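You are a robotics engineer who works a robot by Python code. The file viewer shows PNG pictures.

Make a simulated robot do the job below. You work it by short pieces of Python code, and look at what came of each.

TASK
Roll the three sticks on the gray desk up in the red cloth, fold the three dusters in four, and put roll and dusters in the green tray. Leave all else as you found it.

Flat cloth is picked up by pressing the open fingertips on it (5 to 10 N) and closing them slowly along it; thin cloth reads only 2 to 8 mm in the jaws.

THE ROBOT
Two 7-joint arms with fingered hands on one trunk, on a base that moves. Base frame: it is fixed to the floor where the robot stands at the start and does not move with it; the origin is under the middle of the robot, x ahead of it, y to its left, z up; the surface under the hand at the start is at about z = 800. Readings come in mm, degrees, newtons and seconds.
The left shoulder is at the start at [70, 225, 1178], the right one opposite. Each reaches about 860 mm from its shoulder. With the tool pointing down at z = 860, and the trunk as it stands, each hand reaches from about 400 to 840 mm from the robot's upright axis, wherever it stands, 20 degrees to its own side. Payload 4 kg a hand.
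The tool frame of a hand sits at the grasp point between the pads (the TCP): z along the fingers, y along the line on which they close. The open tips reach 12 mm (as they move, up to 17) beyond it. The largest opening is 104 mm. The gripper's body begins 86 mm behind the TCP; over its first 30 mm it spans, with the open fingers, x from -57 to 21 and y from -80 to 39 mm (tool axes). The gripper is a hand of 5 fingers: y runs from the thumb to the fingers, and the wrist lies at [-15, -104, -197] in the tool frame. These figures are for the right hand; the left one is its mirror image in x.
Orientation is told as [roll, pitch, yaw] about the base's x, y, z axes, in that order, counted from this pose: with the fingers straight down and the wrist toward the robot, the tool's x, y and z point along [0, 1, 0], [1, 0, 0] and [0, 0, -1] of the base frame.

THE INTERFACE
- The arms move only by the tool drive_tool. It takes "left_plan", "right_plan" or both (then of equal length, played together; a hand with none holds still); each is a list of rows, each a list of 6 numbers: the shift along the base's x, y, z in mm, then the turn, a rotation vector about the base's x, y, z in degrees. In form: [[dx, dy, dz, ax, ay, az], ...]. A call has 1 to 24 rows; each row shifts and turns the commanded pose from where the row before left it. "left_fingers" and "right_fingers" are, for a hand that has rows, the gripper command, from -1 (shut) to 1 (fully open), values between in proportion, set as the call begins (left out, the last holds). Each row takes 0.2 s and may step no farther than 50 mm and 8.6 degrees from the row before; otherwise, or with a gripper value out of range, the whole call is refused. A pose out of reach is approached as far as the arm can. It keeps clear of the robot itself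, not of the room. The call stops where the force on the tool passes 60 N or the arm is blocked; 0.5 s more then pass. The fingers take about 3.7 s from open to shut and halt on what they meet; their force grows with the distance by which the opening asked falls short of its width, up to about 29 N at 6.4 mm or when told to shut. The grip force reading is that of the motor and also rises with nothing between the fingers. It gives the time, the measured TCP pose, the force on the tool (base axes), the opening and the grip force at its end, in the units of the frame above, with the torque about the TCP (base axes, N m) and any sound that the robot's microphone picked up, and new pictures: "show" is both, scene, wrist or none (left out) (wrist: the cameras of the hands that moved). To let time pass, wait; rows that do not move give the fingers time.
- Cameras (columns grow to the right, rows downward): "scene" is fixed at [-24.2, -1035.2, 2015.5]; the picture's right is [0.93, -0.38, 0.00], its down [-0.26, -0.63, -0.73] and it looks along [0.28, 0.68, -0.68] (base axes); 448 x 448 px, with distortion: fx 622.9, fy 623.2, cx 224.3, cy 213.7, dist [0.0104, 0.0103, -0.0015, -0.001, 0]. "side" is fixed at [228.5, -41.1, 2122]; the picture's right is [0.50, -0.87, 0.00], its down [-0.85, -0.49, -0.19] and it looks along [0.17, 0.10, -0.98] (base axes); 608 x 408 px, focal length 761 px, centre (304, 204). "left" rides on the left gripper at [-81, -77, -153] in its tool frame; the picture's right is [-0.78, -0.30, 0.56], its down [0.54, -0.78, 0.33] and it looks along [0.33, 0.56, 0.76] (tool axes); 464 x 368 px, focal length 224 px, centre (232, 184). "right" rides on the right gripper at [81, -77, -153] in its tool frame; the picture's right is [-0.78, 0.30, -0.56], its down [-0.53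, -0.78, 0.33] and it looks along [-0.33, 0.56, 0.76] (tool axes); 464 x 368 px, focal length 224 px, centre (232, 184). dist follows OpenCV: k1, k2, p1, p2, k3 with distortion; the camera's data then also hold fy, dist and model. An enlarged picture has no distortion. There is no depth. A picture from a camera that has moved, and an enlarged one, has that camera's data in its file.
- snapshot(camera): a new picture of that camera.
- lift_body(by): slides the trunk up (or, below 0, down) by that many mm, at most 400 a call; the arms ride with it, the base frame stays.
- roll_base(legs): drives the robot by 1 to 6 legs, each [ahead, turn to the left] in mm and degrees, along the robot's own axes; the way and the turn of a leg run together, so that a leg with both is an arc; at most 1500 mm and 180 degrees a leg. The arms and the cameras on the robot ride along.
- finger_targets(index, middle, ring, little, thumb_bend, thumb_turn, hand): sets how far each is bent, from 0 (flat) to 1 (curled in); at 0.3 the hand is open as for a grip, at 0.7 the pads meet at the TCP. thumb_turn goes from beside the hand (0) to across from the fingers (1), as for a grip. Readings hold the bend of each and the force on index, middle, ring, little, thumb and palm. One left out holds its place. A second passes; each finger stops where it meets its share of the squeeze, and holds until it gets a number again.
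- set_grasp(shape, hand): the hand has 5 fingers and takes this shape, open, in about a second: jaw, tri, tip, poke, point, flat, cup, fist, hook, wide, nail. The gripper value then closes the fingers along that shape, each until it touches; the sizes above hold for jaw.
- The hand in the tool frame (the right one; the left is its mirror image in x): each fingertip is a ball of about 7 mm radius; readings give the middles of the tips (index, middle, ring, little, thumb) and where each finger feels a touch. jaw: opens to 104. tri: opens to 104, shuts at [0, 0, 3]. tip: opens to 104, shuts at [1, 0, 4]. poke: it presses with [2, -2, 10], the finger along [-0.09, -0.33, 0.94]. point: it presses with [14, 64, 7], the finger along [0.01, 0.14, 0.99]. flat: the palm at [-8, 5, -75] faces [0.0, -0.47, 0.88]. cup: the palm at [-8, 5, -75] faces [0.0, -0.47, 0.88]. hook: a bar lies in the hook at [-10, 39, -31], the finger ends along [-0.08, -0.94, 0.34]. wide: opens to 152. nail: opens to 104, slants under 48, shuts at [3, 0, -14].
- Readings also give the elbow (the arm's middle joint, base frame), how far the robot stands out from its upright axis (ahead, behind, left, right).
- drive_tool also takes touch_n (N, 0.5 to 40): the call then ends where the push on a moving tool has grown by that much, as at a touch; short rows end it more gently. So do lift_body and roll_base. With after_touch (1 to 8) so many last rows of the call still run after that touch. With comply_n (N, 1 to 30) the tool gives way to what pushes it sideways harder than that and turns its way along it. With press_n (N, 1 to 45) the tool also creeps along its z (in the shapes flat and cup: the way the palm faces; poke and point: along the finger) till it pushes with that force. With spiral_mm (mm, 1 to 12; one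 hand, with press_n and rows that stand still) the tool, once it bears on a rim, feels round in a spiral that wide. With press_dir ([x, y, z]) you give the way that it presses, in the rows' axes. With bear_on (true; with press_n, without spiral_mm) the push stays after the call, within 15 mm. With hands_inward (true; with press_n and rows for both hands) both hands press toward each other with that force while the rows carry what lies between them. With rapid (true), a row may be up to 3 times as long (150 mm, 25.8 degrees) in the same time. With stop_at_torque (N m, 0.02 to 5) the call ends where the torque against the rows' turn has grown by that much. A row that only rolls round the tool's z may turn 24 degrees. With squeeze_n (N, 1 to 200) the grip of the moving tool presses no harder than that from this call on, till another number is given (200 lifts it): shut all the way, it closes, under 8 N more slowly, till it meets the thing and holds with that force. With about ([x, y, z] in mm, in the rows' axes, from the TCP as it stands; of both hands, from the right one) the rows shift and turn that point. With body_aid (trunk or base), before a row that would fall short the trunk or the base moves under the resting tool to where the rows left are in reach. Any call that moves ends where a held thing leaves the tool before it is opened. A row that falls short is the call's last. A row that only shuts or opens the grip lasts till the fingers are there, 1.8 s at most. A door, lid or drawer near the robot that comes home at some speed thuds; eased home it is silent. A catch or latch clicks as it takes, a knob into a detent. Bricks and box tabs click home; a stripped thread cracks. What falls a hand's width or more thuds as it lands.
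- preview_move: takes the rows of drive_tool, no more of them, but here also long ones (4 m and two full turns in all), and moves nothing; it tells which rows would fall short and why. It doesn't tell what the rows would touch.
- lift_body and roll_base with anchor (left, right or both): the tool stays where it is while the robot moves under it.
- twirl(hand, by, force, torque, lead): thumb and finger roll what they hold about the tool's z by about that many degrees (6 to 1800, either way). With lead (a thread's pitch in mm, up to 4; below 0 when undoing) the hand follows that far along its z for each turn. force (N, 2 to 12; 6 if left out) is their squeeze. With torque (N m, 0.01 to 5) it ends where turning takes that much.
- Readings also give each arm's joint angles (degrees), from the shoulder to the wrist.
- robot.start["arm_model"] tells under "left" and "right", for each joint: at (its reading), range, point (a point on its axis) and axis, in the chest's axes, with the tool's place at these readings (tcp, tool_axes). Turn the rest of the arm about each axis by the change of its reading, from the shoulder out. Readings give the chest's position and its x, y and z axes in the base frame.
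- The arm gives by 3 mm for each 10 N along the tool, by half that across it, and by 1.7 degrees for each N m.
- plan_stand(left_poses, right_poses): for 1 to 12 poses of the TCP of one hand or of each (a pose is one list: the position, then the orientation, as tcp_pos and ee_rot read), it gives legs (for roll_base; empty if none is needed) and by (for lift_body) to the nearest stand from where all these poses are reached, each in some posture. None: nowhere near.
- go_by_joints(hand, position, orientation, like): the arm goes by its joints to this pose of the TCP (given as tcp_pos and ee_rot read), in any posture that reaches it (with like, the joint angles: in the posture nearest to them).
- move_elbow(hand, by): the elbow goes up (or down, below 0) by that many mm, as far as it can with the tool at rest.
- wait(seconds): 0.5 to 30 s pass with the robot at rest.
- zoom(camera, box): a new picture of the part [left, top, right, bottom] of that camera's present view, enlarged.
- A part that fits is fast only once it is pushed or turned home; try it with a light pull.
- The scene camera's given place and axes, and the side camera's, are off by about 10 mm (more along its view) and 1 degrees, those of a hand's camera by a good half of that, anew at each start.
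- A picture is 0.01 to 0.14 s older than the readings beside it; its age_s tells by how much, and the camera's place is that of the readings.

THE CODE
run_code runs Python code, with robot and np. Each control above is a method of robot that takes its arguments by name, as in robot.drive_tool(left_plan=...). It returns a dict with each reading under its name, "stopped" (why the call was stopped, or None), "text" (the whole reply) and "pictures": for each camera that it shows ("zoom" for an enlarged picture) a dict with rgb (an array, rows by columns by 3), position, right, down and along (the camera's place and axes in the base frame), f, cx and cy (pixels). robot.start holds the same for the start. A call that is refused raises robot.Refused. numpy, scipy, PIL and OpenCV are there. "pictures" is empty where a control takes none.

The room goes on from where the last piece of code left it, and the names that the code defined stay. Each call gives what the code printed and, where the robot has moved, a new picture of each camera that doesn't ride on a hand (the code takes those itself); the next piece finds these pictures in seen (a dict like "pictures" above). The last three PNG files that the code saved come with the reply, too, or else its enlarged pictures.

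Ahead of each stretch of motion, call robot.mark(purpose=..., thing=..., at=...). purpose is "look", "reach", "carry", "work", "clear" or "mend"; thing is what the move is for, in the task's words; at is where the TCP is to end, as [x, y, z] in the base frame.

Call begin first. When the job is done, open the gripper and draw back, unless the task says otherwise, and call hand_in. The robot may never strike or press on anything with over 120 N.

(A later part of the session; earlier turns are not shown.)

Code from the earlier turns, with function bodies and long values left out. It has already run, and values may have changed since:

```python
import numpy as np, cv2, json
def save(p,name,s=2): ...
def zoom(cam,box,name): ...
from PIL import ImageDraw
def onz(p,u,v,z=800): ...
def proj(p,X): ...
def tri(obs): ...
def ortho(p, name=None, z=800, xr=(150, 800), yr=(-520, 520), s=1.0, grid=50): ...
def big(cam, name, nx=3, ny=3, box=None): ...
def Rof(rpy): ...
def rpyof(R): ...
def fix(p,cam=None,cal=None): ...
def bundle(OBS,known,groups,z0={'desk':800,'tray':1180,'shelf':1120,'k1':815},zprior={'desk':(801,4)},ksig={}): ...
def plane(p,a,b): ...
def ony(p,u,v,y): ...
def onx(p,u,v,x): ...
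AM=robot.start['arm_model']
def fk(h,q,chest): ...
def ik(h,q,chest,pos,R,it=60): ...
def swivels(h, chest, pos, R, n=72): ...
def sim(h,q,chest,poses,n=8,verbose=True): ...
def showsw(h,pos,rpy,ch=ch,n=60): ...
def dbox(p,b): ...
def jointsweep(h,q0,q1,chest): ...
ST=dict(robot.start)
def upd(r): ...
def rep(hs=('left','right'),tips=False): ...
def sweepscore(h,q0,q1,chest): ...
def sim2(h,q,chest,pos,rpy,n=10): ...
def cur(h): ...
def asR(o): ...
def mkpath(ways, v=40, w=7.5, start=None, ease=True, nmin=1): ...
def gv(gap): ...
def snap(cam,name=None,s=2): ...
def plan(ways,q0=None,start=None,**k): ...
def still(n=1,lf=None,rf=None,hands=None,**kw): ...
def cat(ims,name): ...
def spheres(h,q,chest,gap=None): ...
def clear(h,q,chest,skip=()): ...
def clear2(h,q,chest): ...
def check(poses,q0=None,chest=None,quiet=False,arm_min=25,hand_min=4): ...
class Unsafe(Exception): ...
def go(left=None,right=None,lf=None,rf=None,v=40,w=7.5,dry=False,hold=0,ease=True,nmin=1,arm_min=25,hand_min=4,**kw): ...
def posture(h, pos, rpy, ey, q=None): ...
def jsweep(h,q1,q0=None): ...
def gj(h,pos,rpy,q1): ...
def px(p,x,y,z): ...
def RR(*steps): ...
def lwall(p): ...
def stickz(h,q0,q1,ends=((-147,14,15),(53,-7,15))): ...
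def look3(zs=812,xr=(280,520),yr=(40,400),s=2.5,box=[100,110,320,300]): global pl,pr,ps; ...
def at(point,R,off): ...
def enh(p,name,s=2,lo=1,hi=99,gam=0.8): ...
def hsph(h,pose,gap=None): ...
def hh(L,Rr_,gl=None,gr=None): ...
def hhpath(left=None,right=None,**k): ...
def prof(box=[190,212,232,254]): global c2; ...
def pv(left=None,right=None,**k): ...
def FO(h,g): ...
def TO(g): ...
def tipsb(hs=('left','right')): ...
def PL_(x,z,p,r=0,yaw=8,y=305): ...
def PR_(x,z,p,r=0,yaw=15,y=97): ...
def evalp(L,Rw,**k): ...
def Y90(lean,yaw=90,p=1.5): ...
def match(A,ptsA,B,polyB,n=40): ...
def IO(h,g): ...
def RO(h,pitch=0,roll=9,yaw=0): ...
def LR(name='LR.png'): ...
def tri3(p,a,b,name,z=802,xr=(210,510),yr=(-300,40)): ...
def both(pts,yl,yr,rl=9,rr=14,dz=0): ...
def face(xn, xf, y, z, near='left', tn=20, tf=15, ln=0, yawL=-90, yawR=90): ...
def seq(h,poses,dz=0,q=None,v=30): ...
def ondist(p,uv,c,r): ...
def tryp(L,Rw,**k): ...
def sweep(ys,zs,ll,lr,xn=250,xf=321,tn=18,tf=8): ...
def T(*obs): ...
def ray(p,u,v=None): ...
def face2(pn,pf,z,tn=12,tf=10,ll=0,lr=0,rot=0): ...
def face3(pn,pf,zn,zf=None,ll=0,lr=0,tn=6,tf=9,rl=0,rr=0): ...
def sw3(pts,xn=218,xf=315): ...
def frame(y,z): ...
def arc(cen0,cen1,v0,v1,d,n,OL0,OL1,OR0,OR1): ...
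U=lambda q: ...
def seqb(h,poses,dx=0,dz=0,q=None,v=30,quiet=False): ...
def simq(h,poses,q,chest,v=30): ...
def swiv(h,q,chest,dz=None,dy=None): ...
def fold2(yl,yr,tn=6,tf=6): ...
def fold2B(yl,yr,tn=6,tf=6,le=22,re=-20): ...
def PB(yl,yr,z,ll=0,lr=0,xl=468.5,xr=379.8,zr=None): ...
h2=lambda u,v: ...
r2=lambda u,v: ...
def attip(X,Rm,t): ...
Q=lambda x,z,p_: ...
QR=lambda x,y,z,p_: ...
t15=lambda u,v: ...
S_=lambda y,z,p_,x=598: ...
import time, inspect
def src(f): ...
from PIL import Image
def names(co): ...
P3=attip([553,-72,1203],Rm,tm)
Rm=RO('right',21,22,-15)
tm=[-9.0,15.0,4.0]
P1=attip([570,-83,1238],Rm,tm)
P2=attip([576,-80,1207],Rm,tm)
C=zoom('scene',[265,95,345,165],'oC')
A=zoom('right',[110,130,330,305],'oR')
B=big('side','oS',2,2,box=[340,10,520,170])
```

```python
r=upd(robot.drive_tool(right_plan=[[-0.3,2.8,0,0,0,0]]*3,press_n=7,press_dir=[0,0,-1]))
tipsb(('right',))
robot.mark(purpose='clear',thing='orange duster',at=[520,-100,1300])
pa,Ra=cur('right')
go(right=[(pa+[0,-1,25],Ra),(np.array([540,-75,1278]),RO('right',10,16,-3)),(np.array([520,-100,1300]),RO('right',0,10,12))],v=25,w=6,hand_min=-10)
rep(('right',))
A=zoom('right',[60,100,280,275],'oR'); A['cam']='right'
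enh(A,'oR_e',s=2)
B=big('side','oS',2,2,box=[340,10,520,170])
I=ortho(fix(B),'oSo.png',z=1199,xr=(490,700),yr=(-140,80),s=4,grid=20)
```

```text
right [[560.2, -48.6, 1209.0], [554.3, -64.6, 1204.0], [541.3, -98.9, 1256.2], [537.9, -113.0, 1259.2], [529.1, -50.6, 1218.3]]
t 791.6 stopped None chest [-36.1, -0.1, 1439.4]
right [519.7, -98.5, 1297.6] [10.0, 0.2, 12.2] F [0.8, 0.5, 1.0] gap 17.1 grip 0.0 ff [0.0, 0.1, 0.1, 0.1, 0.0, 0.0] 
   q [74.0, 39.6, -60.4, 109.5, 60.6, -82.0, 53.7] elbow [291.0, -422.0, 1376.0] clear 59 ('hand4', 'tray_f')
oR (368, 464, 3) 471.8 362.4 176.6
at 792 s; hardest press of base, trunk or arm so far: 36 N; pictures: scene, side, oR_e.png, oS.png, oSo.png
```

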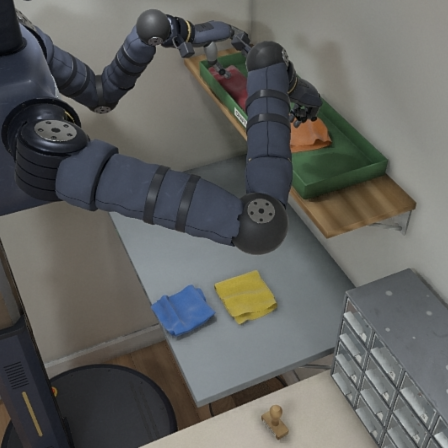

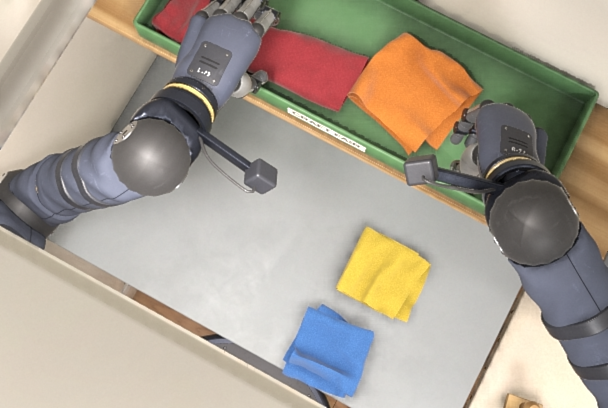

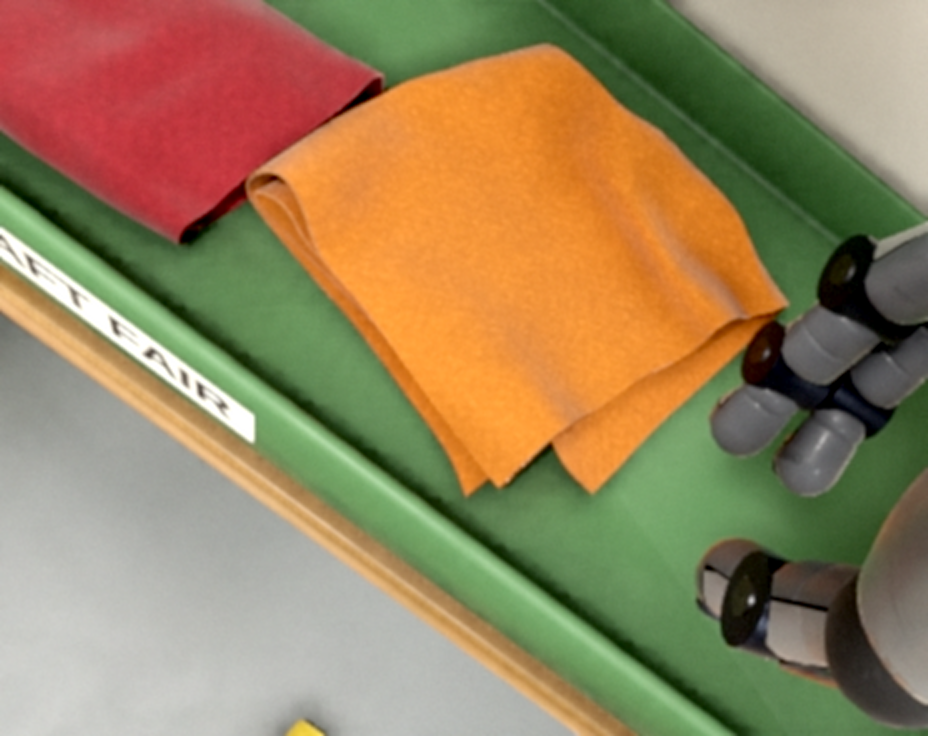

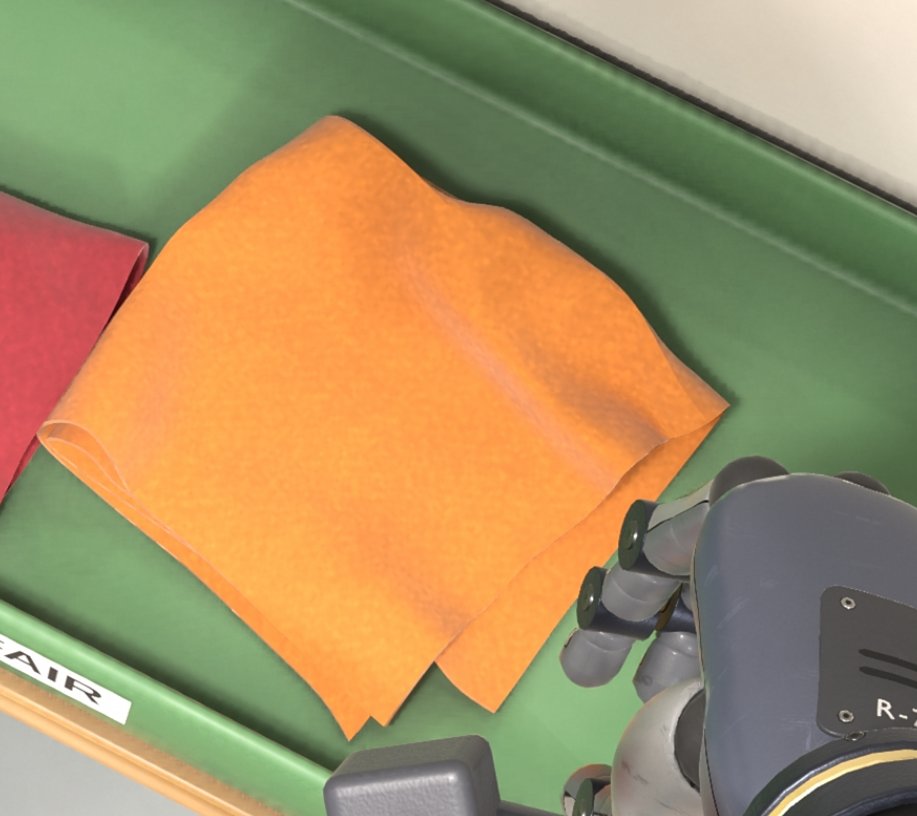

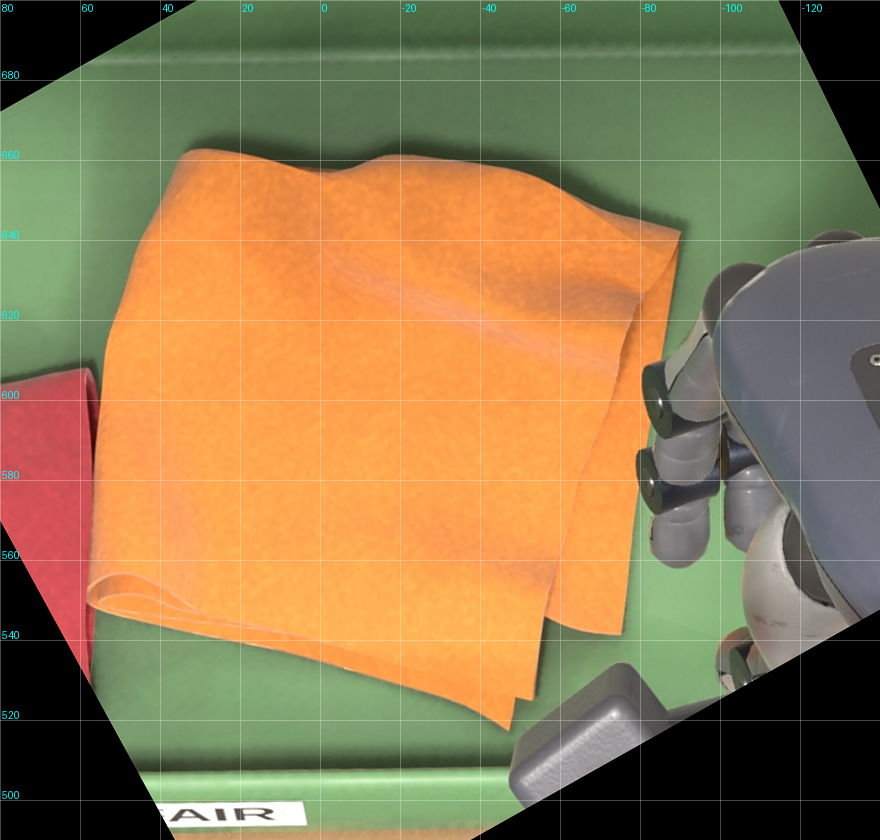

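```python
S1=big('side','dS',3,3,box=[260,205,460,405])
I=ortho(fix(S1),'dSo.png',z=805,xr=(170,520),yr=(-220,20),s=3.6,grid=20)
C1=big('scene','dC',2,2,box=[135,255,295,350])
```

```text
at 792 s; hardest press of base, trunk or arm so far: 36 N; pictures: dS.png, dSo.png, dC.png
```

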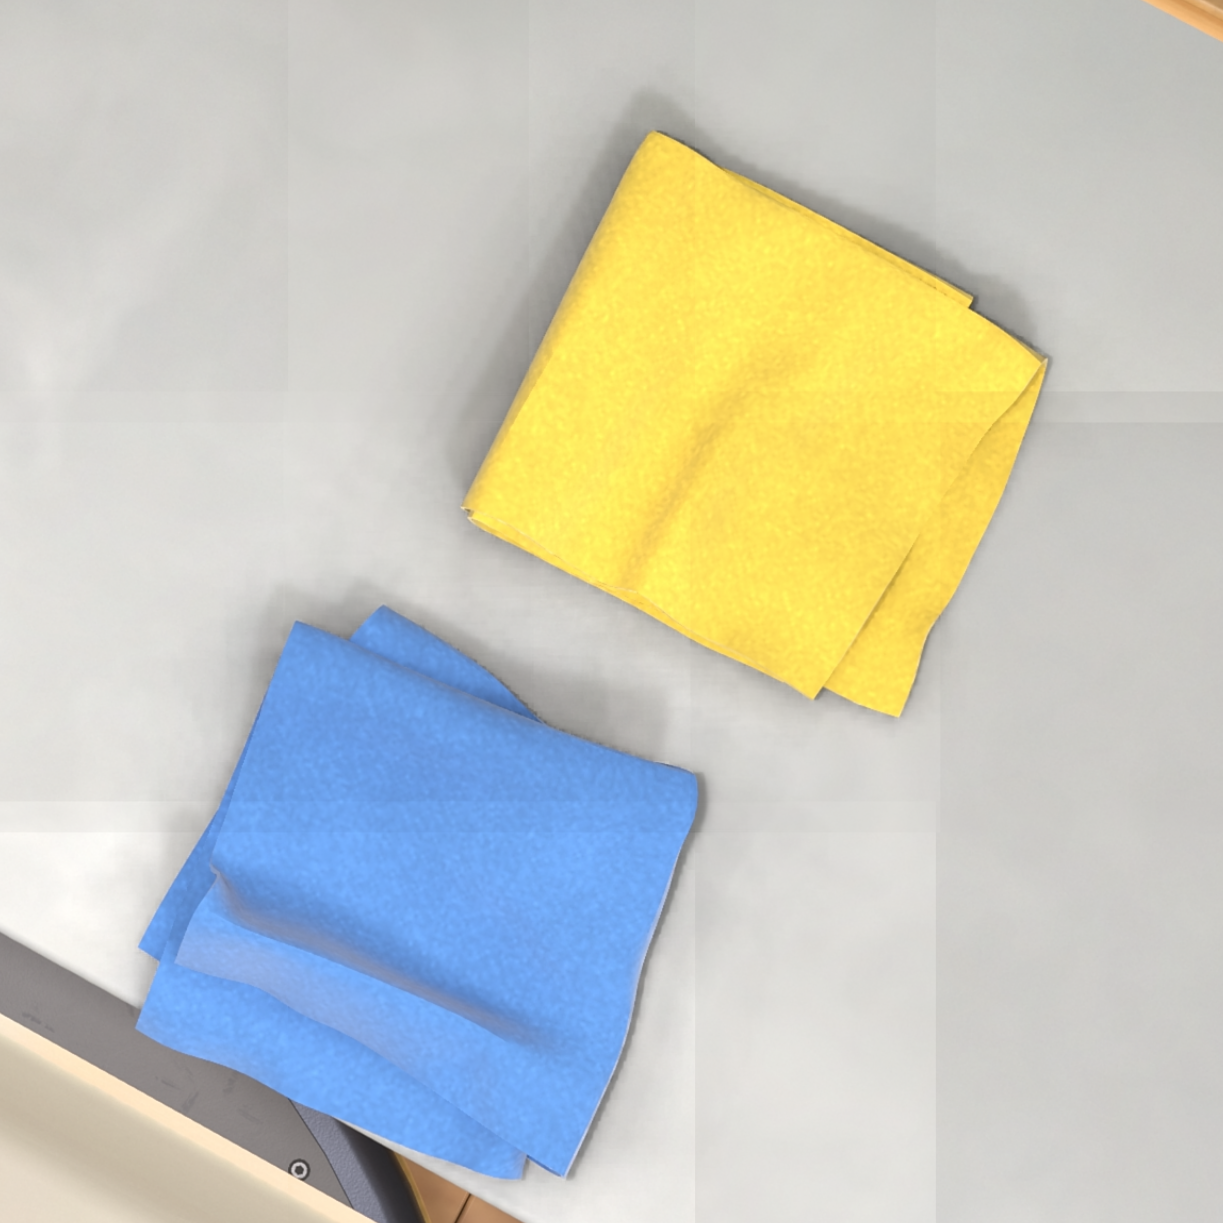

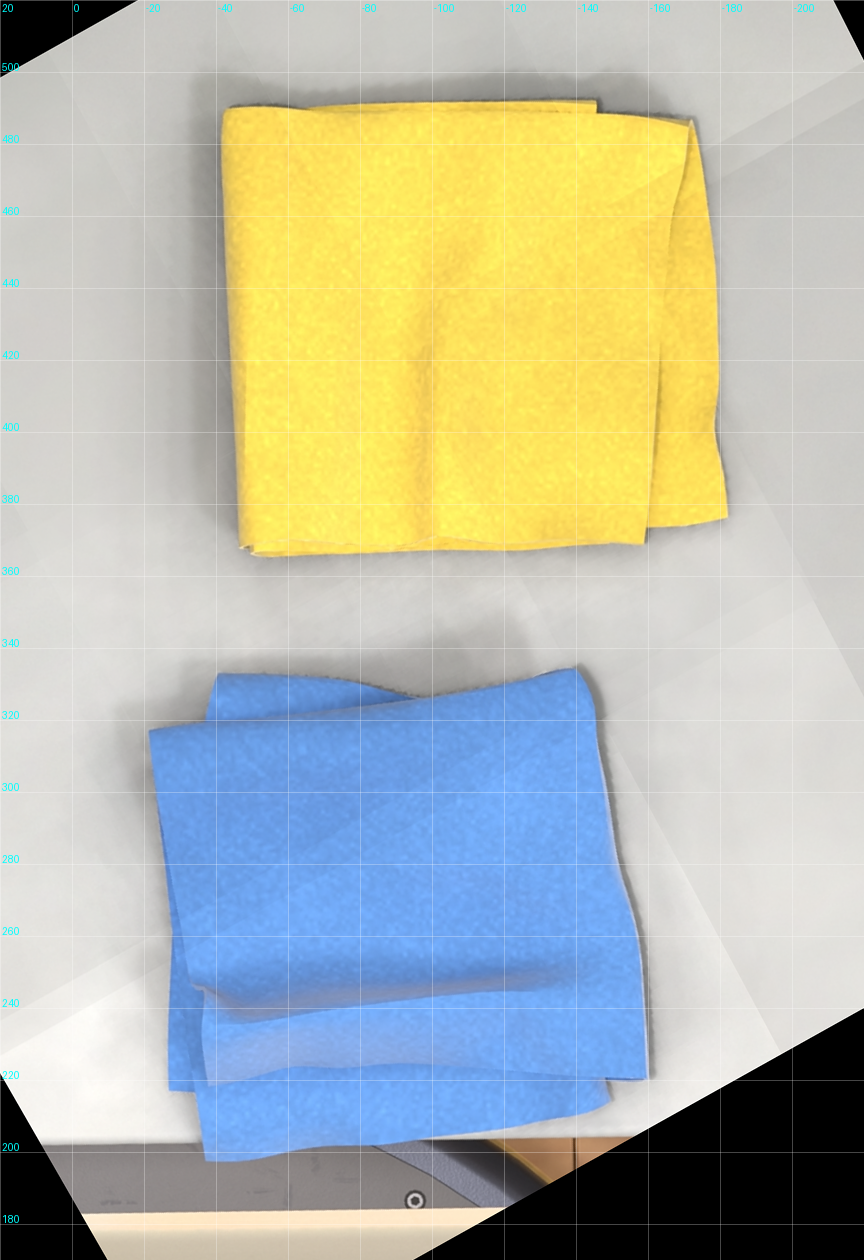

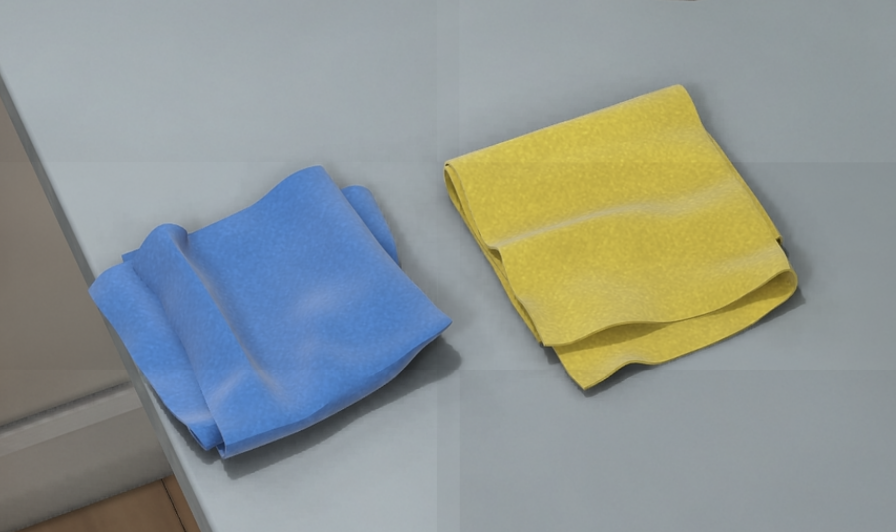

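```python
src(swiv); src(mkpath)
print(np.array(AM['left']['range']).tolist()); print(np.array(AM['right']['range']).tolist())
def RY(h,pitch,tilt,yaw): return RO(h,pitch,tilt,yaw)
WR=[([430,-130,1300],RO('right',5,8,30)),([340,-160,1150],RO('right',5,3,65)),([285,-160,930],RO('right',0,0,92)),([276,-149,815],RO('right',-5,0,97))]
WL=[([430,150,1300],RO('left',-12,0,-10)),([385,70,1130],RO('left',0,0,-50)),([410,-25,930],RO('left',0,0,-80)),([428,-50,815],RO('left',-5,0,-88))]
for dz in (0,-100,-200):
    print('dz',dz)
    seq('right',WR,dz=dz); seq('left',WL,dz=dz)
```

```text
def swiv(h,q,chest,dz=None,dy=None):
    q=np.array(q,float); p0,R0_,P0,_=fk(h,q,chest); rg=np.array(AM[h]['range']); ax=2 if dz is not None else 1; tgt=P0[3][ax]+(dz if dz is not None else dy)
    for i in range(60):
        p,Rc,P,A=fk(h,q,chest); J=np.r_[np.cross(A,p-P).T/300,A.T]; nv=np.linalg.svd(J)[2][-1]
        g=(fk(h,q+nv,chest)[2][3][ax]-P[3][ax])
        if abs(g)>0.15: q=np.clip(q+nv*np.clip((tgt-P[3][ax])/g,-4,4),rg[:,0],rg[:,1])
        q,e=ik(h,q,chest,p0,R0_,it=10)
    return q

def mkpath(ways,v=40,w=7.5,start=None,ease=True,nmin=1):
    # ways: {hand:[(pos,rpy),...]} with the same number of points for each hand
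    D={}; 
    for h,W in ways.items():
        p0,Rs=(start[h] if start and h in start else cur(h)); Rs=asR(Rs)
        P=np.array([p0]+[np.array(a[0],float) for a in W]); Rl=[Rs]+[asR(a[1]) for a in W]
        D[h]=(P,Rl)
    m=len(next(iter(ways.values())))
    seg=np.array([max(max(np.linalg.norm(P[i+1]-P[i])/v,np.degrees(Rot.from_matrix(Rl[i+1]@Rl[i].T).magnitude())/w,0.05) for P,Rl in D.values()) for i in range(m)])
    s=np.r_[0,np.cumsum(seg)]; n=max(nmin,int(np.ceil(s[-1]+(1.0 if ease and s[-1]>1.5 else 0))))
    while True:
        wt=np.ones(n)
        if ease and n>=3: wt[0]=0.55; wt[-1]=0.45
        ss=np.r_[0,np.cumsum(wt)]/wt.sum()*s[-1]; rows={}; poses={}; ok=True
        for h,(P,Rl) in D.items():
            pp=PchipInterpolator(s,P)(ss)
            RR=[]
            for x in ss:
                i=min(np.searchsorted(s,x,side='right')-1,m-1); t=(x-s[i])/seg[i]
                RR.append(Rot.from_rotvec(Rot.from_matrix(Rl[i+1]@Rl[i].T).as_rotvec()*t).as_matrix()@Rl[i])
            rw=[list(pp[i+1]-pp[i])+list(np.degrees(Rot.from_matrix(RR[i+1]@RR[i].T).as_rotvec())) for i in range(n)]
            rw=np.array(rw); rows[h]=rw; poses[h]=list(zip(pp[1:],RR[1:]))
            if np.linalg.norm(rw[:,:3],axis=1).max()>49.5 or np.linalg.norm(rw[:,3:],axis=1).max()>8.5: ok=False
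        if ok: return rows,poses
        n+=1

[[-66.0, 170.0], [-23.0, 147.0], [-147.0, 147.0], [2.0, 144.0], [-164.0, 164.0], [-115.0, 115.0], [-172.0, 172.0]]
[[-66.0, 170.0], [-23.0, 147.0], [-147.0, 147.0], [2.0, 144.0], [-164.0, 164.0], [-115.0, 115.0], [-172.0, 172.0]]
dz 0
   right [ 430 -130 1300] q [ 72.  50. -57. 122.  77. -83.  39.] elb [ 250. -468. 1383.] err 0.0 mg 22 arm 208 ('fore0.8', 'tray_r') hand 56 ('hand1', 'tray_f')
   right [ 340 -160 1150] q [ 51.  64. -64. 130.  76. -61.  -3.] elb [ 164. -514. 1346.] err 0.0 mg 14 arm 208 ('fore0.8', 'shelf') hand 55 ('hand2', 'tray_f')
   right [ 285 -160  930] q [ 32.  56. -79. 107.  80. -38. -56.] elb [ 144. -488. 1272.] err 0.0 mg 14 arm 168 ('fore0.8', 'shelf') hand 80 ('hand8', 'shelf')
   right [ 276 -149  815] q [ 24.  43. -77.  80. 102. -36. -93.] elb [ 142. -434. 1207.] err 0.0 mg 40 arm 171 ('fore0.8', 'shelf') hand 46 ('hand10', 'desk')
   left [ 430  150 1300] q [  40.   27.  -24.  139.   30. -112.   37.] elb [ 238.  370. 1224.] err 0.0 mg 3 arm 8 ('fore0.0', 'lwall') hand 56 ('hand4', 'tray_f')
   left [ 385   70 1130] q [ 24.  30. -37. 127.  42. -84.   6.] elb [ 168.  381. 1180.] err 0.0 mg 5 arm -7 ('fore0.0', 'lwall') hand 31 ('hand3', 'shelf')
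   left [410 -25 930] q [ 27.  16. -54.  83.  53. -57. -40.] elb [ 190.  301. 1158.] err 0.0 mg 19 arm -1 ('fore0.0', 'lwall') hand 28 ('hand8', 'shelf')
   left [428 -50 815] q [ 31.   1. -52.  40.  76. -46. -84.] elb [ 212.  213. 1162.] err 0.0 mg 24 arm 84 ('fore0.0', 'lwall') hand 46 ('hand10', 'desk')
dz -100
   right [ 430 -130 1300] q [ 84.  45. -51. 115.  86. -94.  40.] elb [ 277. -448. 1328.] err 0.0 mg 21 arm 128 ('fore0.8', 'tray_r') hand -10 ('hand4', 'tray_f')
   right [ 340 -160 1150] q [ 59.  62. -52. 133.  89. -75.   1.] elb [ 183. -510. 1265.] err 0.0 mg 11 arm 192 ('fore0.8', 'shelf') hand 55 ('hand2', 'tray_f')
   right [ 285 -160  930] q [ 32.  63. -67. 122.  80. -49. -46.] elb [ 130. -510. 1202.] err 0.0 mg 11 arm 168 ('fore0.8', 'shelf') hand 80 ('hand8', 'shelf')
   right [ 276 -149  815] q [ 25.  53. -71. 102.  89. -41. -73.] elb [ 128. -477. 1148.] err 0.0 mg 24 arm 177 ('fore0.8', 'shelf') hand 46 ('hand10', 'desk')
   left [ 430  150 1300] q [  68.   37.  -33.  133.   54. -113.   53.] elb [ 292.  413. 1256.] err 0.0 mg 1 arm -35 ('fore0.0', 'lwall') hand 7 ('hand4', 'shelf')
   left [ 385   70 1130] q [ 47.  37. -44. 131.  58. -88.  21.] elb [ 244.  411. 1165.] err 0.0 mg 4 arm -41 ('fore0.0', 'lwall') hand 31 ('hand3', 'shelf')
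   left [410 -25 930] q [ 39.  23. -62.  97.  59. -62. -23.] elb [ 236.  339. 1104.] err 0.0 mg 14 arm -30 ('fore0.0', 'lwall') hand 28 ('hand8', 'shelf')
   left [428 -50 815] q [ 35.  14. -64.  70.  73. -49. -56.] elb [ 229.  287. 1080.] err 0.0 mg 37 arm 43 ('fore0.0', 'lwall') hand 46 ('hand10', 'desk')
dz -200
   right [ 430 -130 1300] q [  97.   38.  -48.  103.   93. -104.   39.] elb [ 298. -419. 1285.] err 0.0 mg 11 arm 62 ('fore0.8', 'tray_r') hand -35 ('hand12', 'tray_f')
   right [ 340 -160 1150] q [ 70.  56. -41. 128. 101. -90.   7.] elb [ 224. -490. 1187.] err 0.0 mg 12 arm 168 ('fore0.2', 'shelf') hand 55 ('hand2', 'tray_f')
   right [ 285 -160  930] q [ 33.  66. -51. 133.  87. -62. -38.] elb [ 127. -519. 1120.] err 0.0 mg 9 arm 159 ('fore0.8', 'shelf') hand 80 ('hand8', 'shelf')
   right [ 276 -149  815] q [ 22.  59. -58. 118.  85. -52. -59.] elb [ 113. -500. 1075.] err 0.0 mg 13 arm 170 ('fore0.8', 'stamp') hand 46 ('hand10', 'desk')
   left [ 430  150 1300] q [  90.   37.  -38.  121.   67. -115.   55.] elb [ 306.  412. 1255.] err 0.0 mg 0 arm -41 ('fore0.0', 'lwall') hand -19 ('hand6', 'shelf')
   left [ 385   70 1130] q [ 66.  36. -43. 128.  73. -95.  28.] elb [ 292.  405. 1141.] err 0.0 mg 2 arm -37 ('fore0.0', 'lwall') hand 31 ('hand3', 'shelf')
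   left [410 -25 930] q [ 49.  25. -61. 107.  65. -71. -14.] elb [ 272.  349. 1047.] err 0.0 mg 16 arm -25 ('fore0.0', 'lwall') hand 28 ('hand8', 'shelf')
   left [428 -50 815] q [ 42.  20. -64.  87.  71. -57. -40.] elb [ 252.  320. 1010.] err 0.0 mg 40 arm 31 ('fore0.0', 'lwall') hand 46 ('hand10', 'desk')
at 792 s; hardest press of base, trunk or arm so far: 36 N; pictures: none, as the robot has not moved
```

```python
rng=np.random.default_rng(1)
chest=np.array(ST['chest position']); qL=np.array(ST['left_joint angles'],float)
best=[]
t0=time.time()
while time.time()-t0<60:
    w1=([rng.uniform(430,500),rng.uniform(20,120),rng.uniform(1270,1310)],(rng.uniform(-28,0),rng.uniform(-20,5),rng.uniform(-30,5)))
    w2=([rng.uniform(370,405),rng.uniform(-20,50),rng.uniform(1200,1260)],(rng.uniform(-25,10),rng.uniform(-20,5),rng.uniform(-55,-10)))
    w3=([rng.uniform(370,400),rng.uniform(-40,20),rng.uniform(980,1060)],(rng.uniform(-10,10),rng.uniform(-10,10),rng.uniform(-80,-50)))
    W=[(w[0],RO('left',*w[1])) for w in (w1,w2,w3)]+[([426,-48,850],RO('left',-5,0,-88))]
    q_,m=simq('left',W,qL,chest,v=45)
    best.append((m['ey']+3*max(0,25-m['hand'][0])+3*max(0,10-m['mg'][0])+10*m['er'],m,[(np.round(w[0]).tolist(),np.round(w[1]).tolist()) for w in (w1,w2,w3)],q_.round()))
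best.sort(key=lambda b:b[0]); print(len(best))
for b in best[:6]: print(b)
```

```text
1026
(323.0, {'arm': (55, 'lwall'), 'hand': (31, 'hand6', 'shelf'), 'mg': (10, 6), 'er': 0.0, 'ey': 323}, [([489.0, 29.0, 1297.0], [-20.0, -0.0, -11.0]), ([401.0, 19.0, 1216.0], [-2.0, -9.0, -46.0]), ([387.0, -30.0, 1009.0], [3.0, -3.0, -65.0])], array([ 30.,   7., -56.,  54.,  73., -48., -72.]))
(327.0, {'arm': (50, 'lwall'), 'hand': (31, 'hand3', 'tray_f'), 'mg': (11, 6), 'er': 0.0, 'ey': 327}, [([471.0, 35.0, 1308.0], [-24.0, -8.0, -22.0]), ([399.0, 34.0, 1200.0], [0.0, 2.0, -45.0]), ([374.0, -29.0, 1027.0], [-1.0, 9.0, -66.0])], array([ 28.,   4., -48.,  54.,  67., -51., -74.]))
(328.0, {'arm': (56, 'lwall'), 'hand': (26, 'hand6', 'shelf'), 'mg': (8, 4), 'er': 0.0, 'ey': 322}, [([493.0, 87.0, 1280.0], [-19.0, 1.0, 3.0]), ([390.0, -13.0, 1260.0], [-14.0, -3.0, -34.0]), ([394.0, -40.0, 1038.0], [9.0, 1.0, -65.0])], array([ 29.,   6., -53.,  54.,  71., -49., -72.]))
(330.0, {'arm': (57, 'lwall'), 'hand': (27, 'hand2', 'tray_f'), 'mg': (7, 6), 'er': 0.0, 'ey': 321}, [([475.0, 22.0, 1288.0], [-26.0, -1.0, 3.0]), ([399.0, -4.0, 1211.0], [4.0, 5.0, -53.0]), ([371.0, 7.0, 1031.0], [10.0, 2.0, -65.0])], array([ 27.,   4., -47.,  54.,  66., -52., -74.]))
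(331.0, {'arm': (56, 'lwall'), 'hand': (27, 'hand8', 'shelf'), 'mg': (7, 4), 'er': 0.0, 'ey': 322}, [([500.0, 89.0, 1305.0], [-20.0, -3.0, -2.0]), ([389.0, -19.0, 1257.0], [-18.0, -12.0, -44.0]), ([400.0, -17.0, 993.0], [8.0, 5.0, -51.0])], array([ 31.,   7., -58.,  54.,  75., -47., -71.]))
(332.0, {'arm': (57, 'lwall'), 'hand': (28, 'hand2', 'tray_f'), 'mg': (6, 6), 'er': 0.0, 'ey': 320}, [([480.0, 42.0, 1289.0], [-23.0, 0.0, 4.0]), ([403.0, 9.0, 1203.0], [-2.0, -9.0, -54.0]), ([384.0, 9.0, 991.0], [10.0, 3.0, -71.0])], array([ 28.,   5., -50.,  54.,  68., -51., -73.]))
at 792 s; hardest press of base, trunk or arm so far: 36 N; pictures: none, as the robot has not moved
```

```python
WL=[([485,40,1295],RO('left',-20,0,-11)),([394,15,1216],RO('left',-2,-6,-46)),([385,-25,1009],RO('left',3,-3,-66)),([427,-48,845],RO('left',-5,0,-88))]
WR=[([430,-200,1290],RO('right',3,8,30)),([335,-215,1170],RO('right',5,3,62)),([280,-175,985],RO('right',0,0,88)),([274,-147,845],RO('right',-5,0,99))]
print(evalp(WL,WR,v=45))
go(WL,WR,dry=True,v=45)
robot.mark(purpose='reach',thing='yellow duster and blue duster',at=[427,-48,845])
r=upd(robot.set_grasp(shape='tri',hand='left')); rep(('left',),tips=True)
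print(evalp(WL,WR,v=45))
```

```text
{'left': (55, 34, 323, 9, np.float64(0.0)), 'right': (179, 53, -445, 13, np.float64(0.0)), 'hh': (72, 7, 8)}
 chk left 19 rows q [ 30.   6. -55.  52.  74. -48. -74.] elbow [ 210.  242. 1161.] err 0.0 margin 9 arm 55 ('fore0.0', 'lwall') hand 34 ('hand6', 'shelf')
 chk right 19 rows q [ 25.  46. -77.  87.  97. -38. -87.] elbow [ 142. -448. 1221.] err 0.0 margin 13 arm 179 ('fore0.8', 'shelf') hand 53 ('hand1', 'tray_f')
19 rows; every row is in reach
t 792.5 stopped None chest [-36.2, -0.0, 1439.4]
left [511.5, 164.1, 1304.9] [0.1, -28.0, 4.6] F [-1.3, 1.4, -1.6] gap 98.2 grip 0.0 ff [0.0, 0.1, 0.1, 0.1, 0.1, 0.0] 
   q [34.7, 22.0, -27.4, 131.8, -0.3, -97.6, 36.3] elbow [225.0, 340.0, 1195.0] clear 38 ('fore0.0', 'lwall')
   tips [[-8.6, 56.5, 3.7], [8.8, 58.9, 3.3], [24.6, -7.3, -49.4], [36.2, -10.3, -56.7], [-0.8, -57.8, 2.2]] bend [0.31, 0.3, 0.92, 0.93, 0.33, 0.97]
{'left': (53, 23, 324, 10, np.float64(0.0)), 'right': (179, 53, -443, 13, np.float64(0.0)), 'hh': (72, 7, 8)}
at 792 s; hardest press of base, trunk or arm so far: 36 N; pictures: scene, side
```

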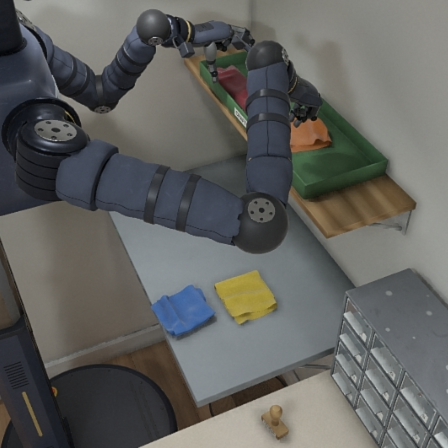

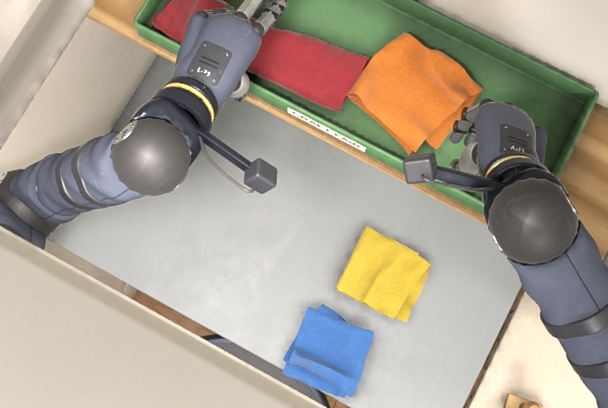

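```python
go(WL[:2],WR[:2],lf=gv(28),rf=gv(28),v=42)
rep()
print(evalp(WL[2:],WR[2:],v=45))
if ST['left_elbow'][1]<345 and not ST['stopped']:
    go(WL[2:],WR[2:],v=45)
    rep(tips=True); tipsb()
    AL=zoom('left',[130,110,360,300],'yL'); AL['cam']='left'
    AR=zoom('right',[100,110,330,300],'bR'); AR['cam']='right'
    enh(AL,'yL_e',s=2); enh(AR,'bR_e',s=2)
```

```text
t 795.0 stopped None chest [-36.3, 0.0, 1440.2]
left [393.4, 14.6, 1216.3] [6.1, -2.0, -46.0] F [1.2, -0.6, 0.3] gap 25.8 grip 0.0 ff [0.0, 0.0, 0.0, 0.0, 0.1, 0.0] 
   q [38.1, 16.6, -42.6, 129.4, 32.6, -101.5, 16.7] elbow [243.0, 306.0, 1198.0] clear 52 ('hand3', 'tray_f')
right [334.7, -216.0, 1169.7] [2.8, 5.0, 62.0] F [0.3, -0.3, 1.4] gap 27.8 grip 0.0 ff [0.0, 0.0, 0.1, 0.1, 0.0, 0.0] 
   q [49.2, 75.7, -59.6, 131.4, 85.0, -57.9, -10.2] elbow [114.0, -541.0, 1384.0] clear 87 ('hand6', 'shelf')
{'left': (53, 37, 324, 16, np.float64(0.0)), 'right': (178, 76, -447, 12, np.float64(0.0)), 'hh': (72, 7, 8)}
t 797.5 stopped None chest [-36.8, 0.1, 1439.5]
left [427.1, -48.3, 845.6] [0.1, -5.0, -88.1] F [0.2, -1.4, -0.3] gap 25.6 grip 0.0 ff [0.1, 0.0, 0.0, 0.1, 0.0, 0.0] 
   q [31.6, 6.5, -58.4, 51.8, 75.9, -46.3, -73.1] elbow [215.0, 245.0, 1164.0] clear 95 ('fore0.8', 'shelf')
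   tips [[-8.5, 20.7, 4.6], [8.5, 21.2, 4.0], [24.4, -6.5, -54.9], [37.4, -7.3, -61.7], [-0.2, -21.5, 2.8]] bend [0.59, 0.6, 0.95, 0.96, 0.6, 1.0]
right [273.5, -146.5, 846.0] [0.2, -5.1, 99.1] F [0.1, -0.4, 1.8] gap 27.8 grip 0.1 ff [0.0, 0.0, 0.1, 0.1, 0.1, 0.0] 
   q [25.0, 45.6, -76.4, 86.9, 97.2, -38.3, -87.2] elbow [141.0, -448.0, 1220.0] clear 178 ('hand14', 'shelf')
   tips [[9.0, 20.8, 4.0], [-9.0, 20.6, 4.2], [-24.7, -7.1, -54.7], [-37.1, -7.8, -62.8], [-1.1, -21.8, 2.4]] bend [0.59, 0.59, 0.95, 0.96, 0.59, 1.0]
left [[419.3, -69.6, 842.8], [436.3, -69.5, 843.5], [451.0, -36.2, 899.8], [464.0, -34.4, 906.5], [426.2, -27.1, 840.9]]
right [[261.3, -127.1, 843.9], [279.1, -124.4, 843.6], [300.0, -154.3, 899.8], [312.5, -153.8, 907.7], [278.0, -167.6, 841.7]]
yL (368, 464, 3) 434.6 206.8 143.3
bR (368, 464, 3) 434.6 264.9 143.3
at 798 s; hardest press of base, trunk or arm so far: 36 N; pictures: scene, side, bR.png, yL_e.png, bR_e.png
```

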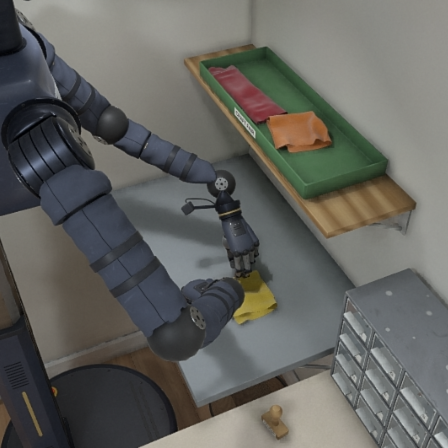

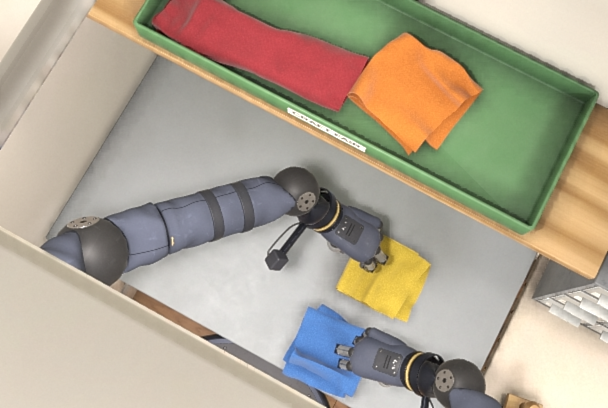

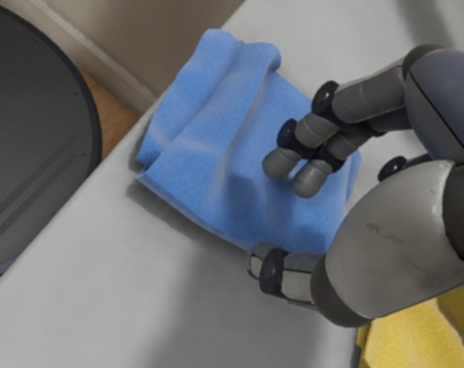

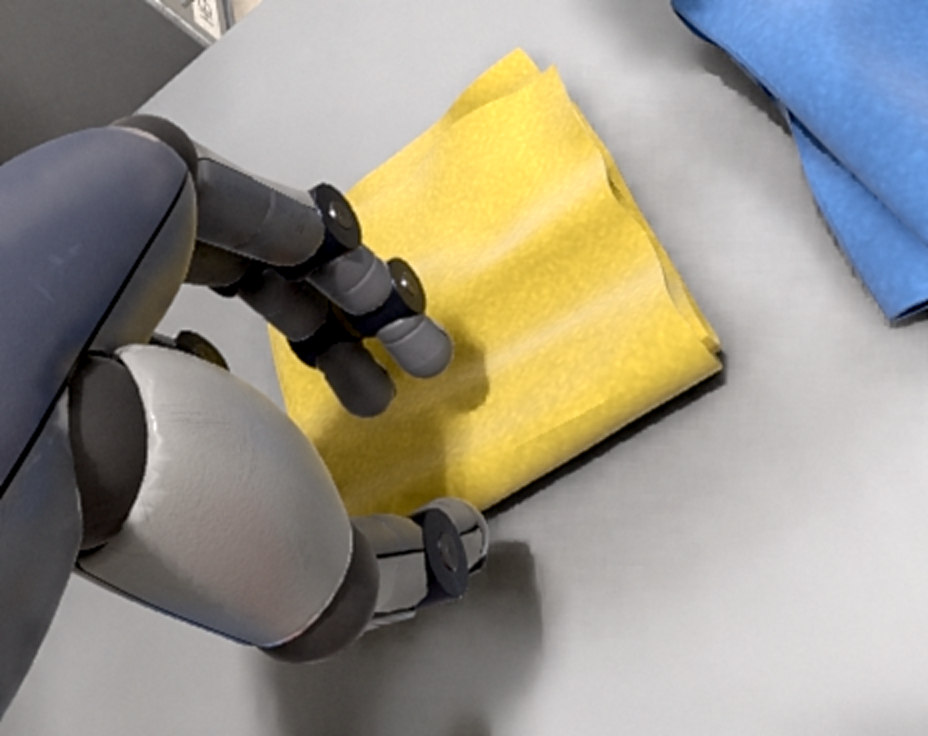

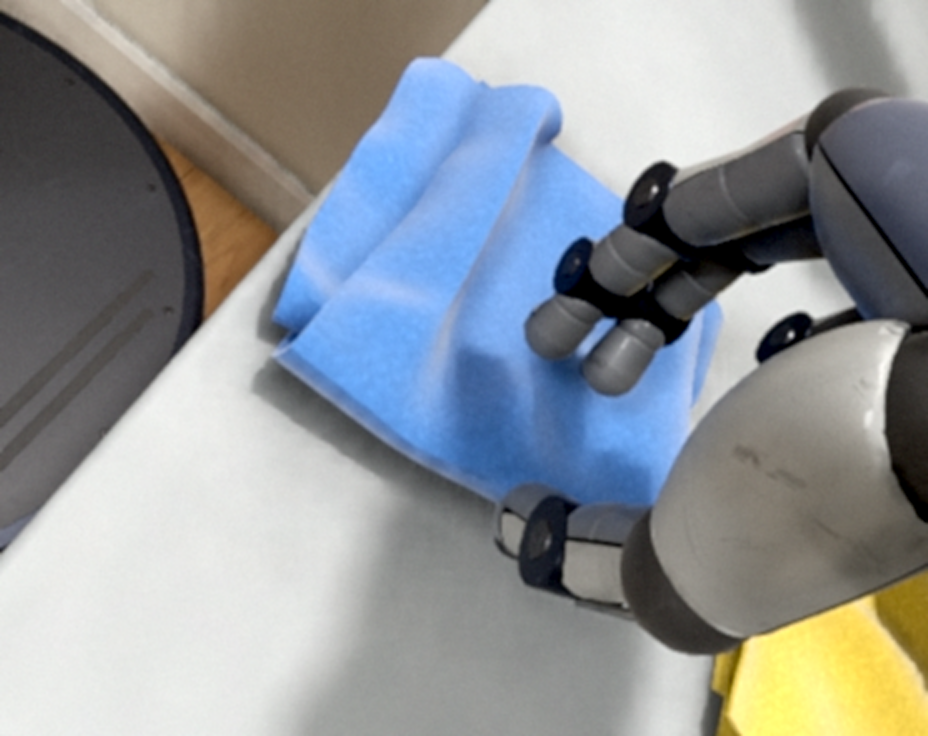

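```python
def mark_tips(I,h,xr,yr,s):
    d_=ImageDraw.Draw(I); p_,R_=cur(h)
    for k_ in (0,1,4):
        X=p_+R_@np.array(ST[h+'_fingertips'][k_]); u=(yr[1]-X[1])*s; v=(xr[1]-X[0])*s
        d_.ellipse([u-7*s,v-7*s,u+7*s,v+7*s],outline=(255,0,0))
I1=ortho(fix(AL),None,z=806,xr=(350,510),yr=(-200,0),s=3,grid=20); mark_tips(I1,'left',(350,510),(-200,0),3)
I2=ortho(fix(AR),None,z=806,xr=(190,350),yr=(-200,0),s=3,grid=20); mark_tips(I2,'right',(190,350),(-200,0),3)
J=Image.new('RGB',(1200,480)); J.paste(I1,(0,0)); J.paste(I2,(600,0)); J.save('tips.png')
ST_=big('side','tS',4,2,box=[130,0,608,240])
I=ortho(fix(ST_),'tSo.png',z=1199,xr=(470,710),yr=(-240,360),s=2.3,grid=20)
```

```text
at 798 s; hardest press of base, trunk or arm so far: 36 N; pictures: tips.png, tS.png, tSo.png
```

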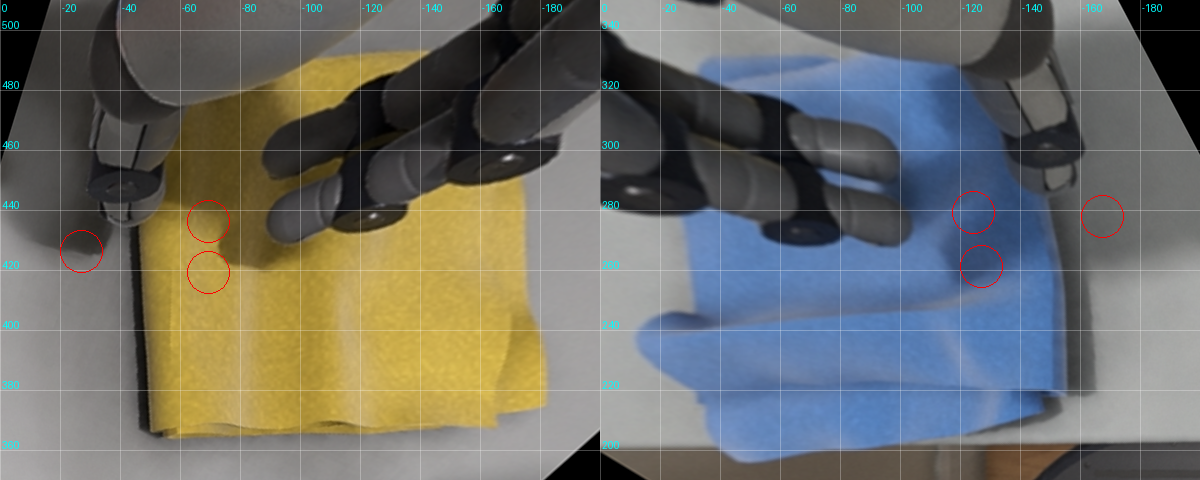

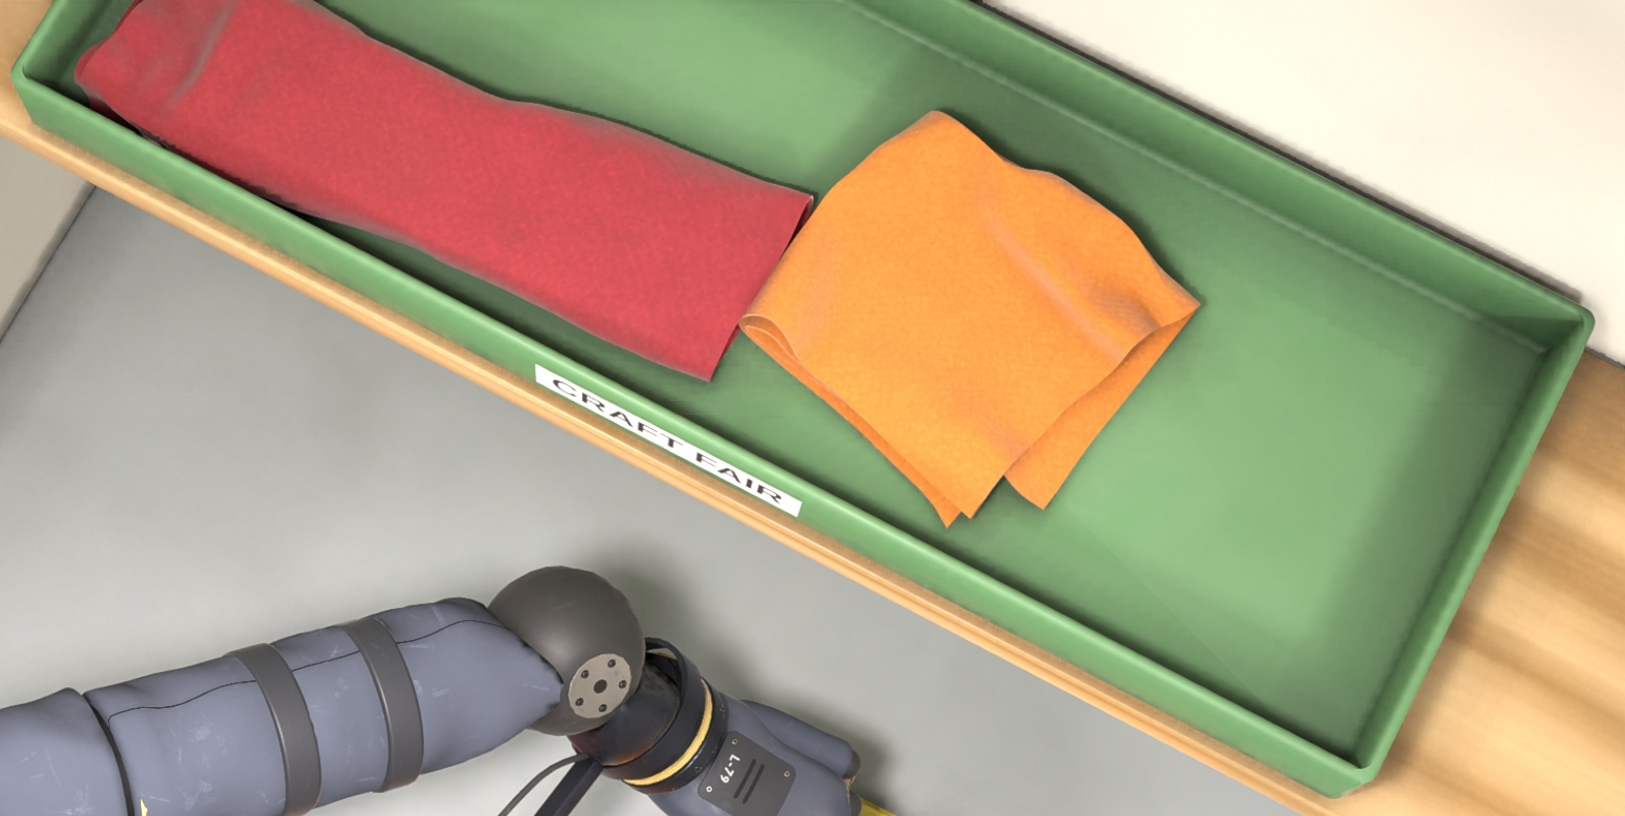

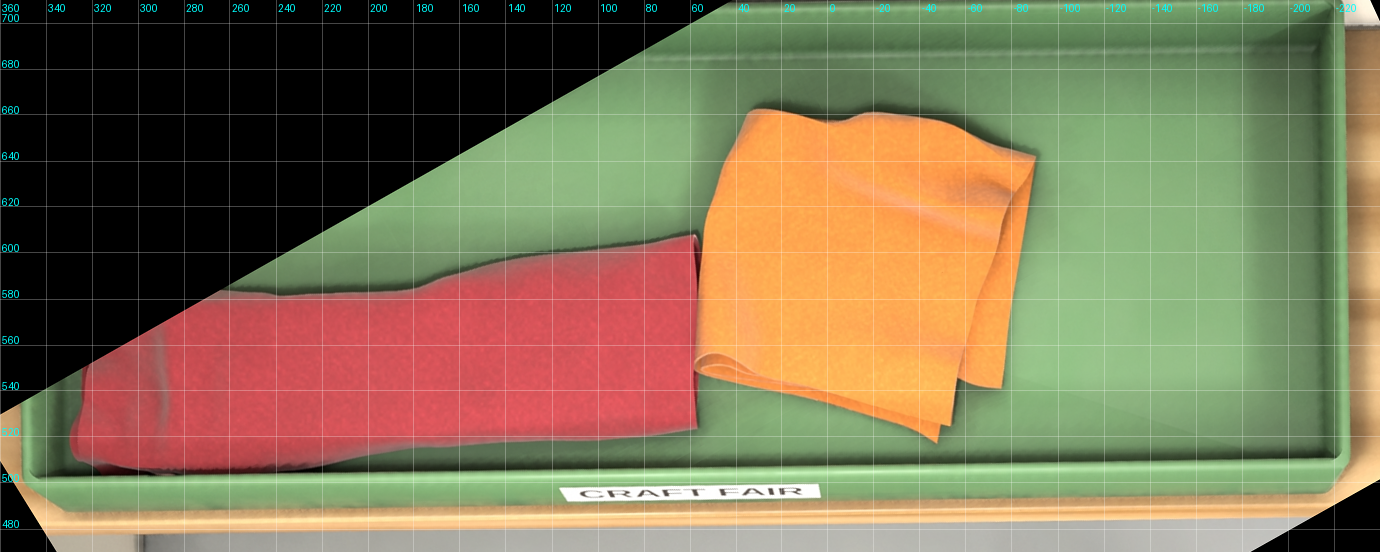

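```python
AL2=zoom('left',[235,112,305,175],'yL2'); AL2['cam']='left'; enh(AL2,'yL2_e',s=2)
C2=zoom('scene',[222,275,282,330],'yC2'); C2['cam']='scene'; enh(C2,'yC2_e',s=2)
AR2=zoom('right',[262,235,372,345],'yR2'); AR2['cam']='right'; enh(AR2,'yR2_e',s=2)
import os
for n_ in ('yL2_e','yC2_e','yR2_e'): Image.open(n_+'.png').save(n_+'_.png')
```

```text
yL2 (368, 464, 3) 1310.7 10.0 420.6
yC2 (448, 448, 3) 4647.8 16.9 -438.7
yR2 (368, 464, 3) 750.7 -52.4 -170.6
at 798 s; hardest press of base, trunk or arm so far: 36 N; pictures: yL2_e_.png, yC2_e_.png, yR2_e_.png
```

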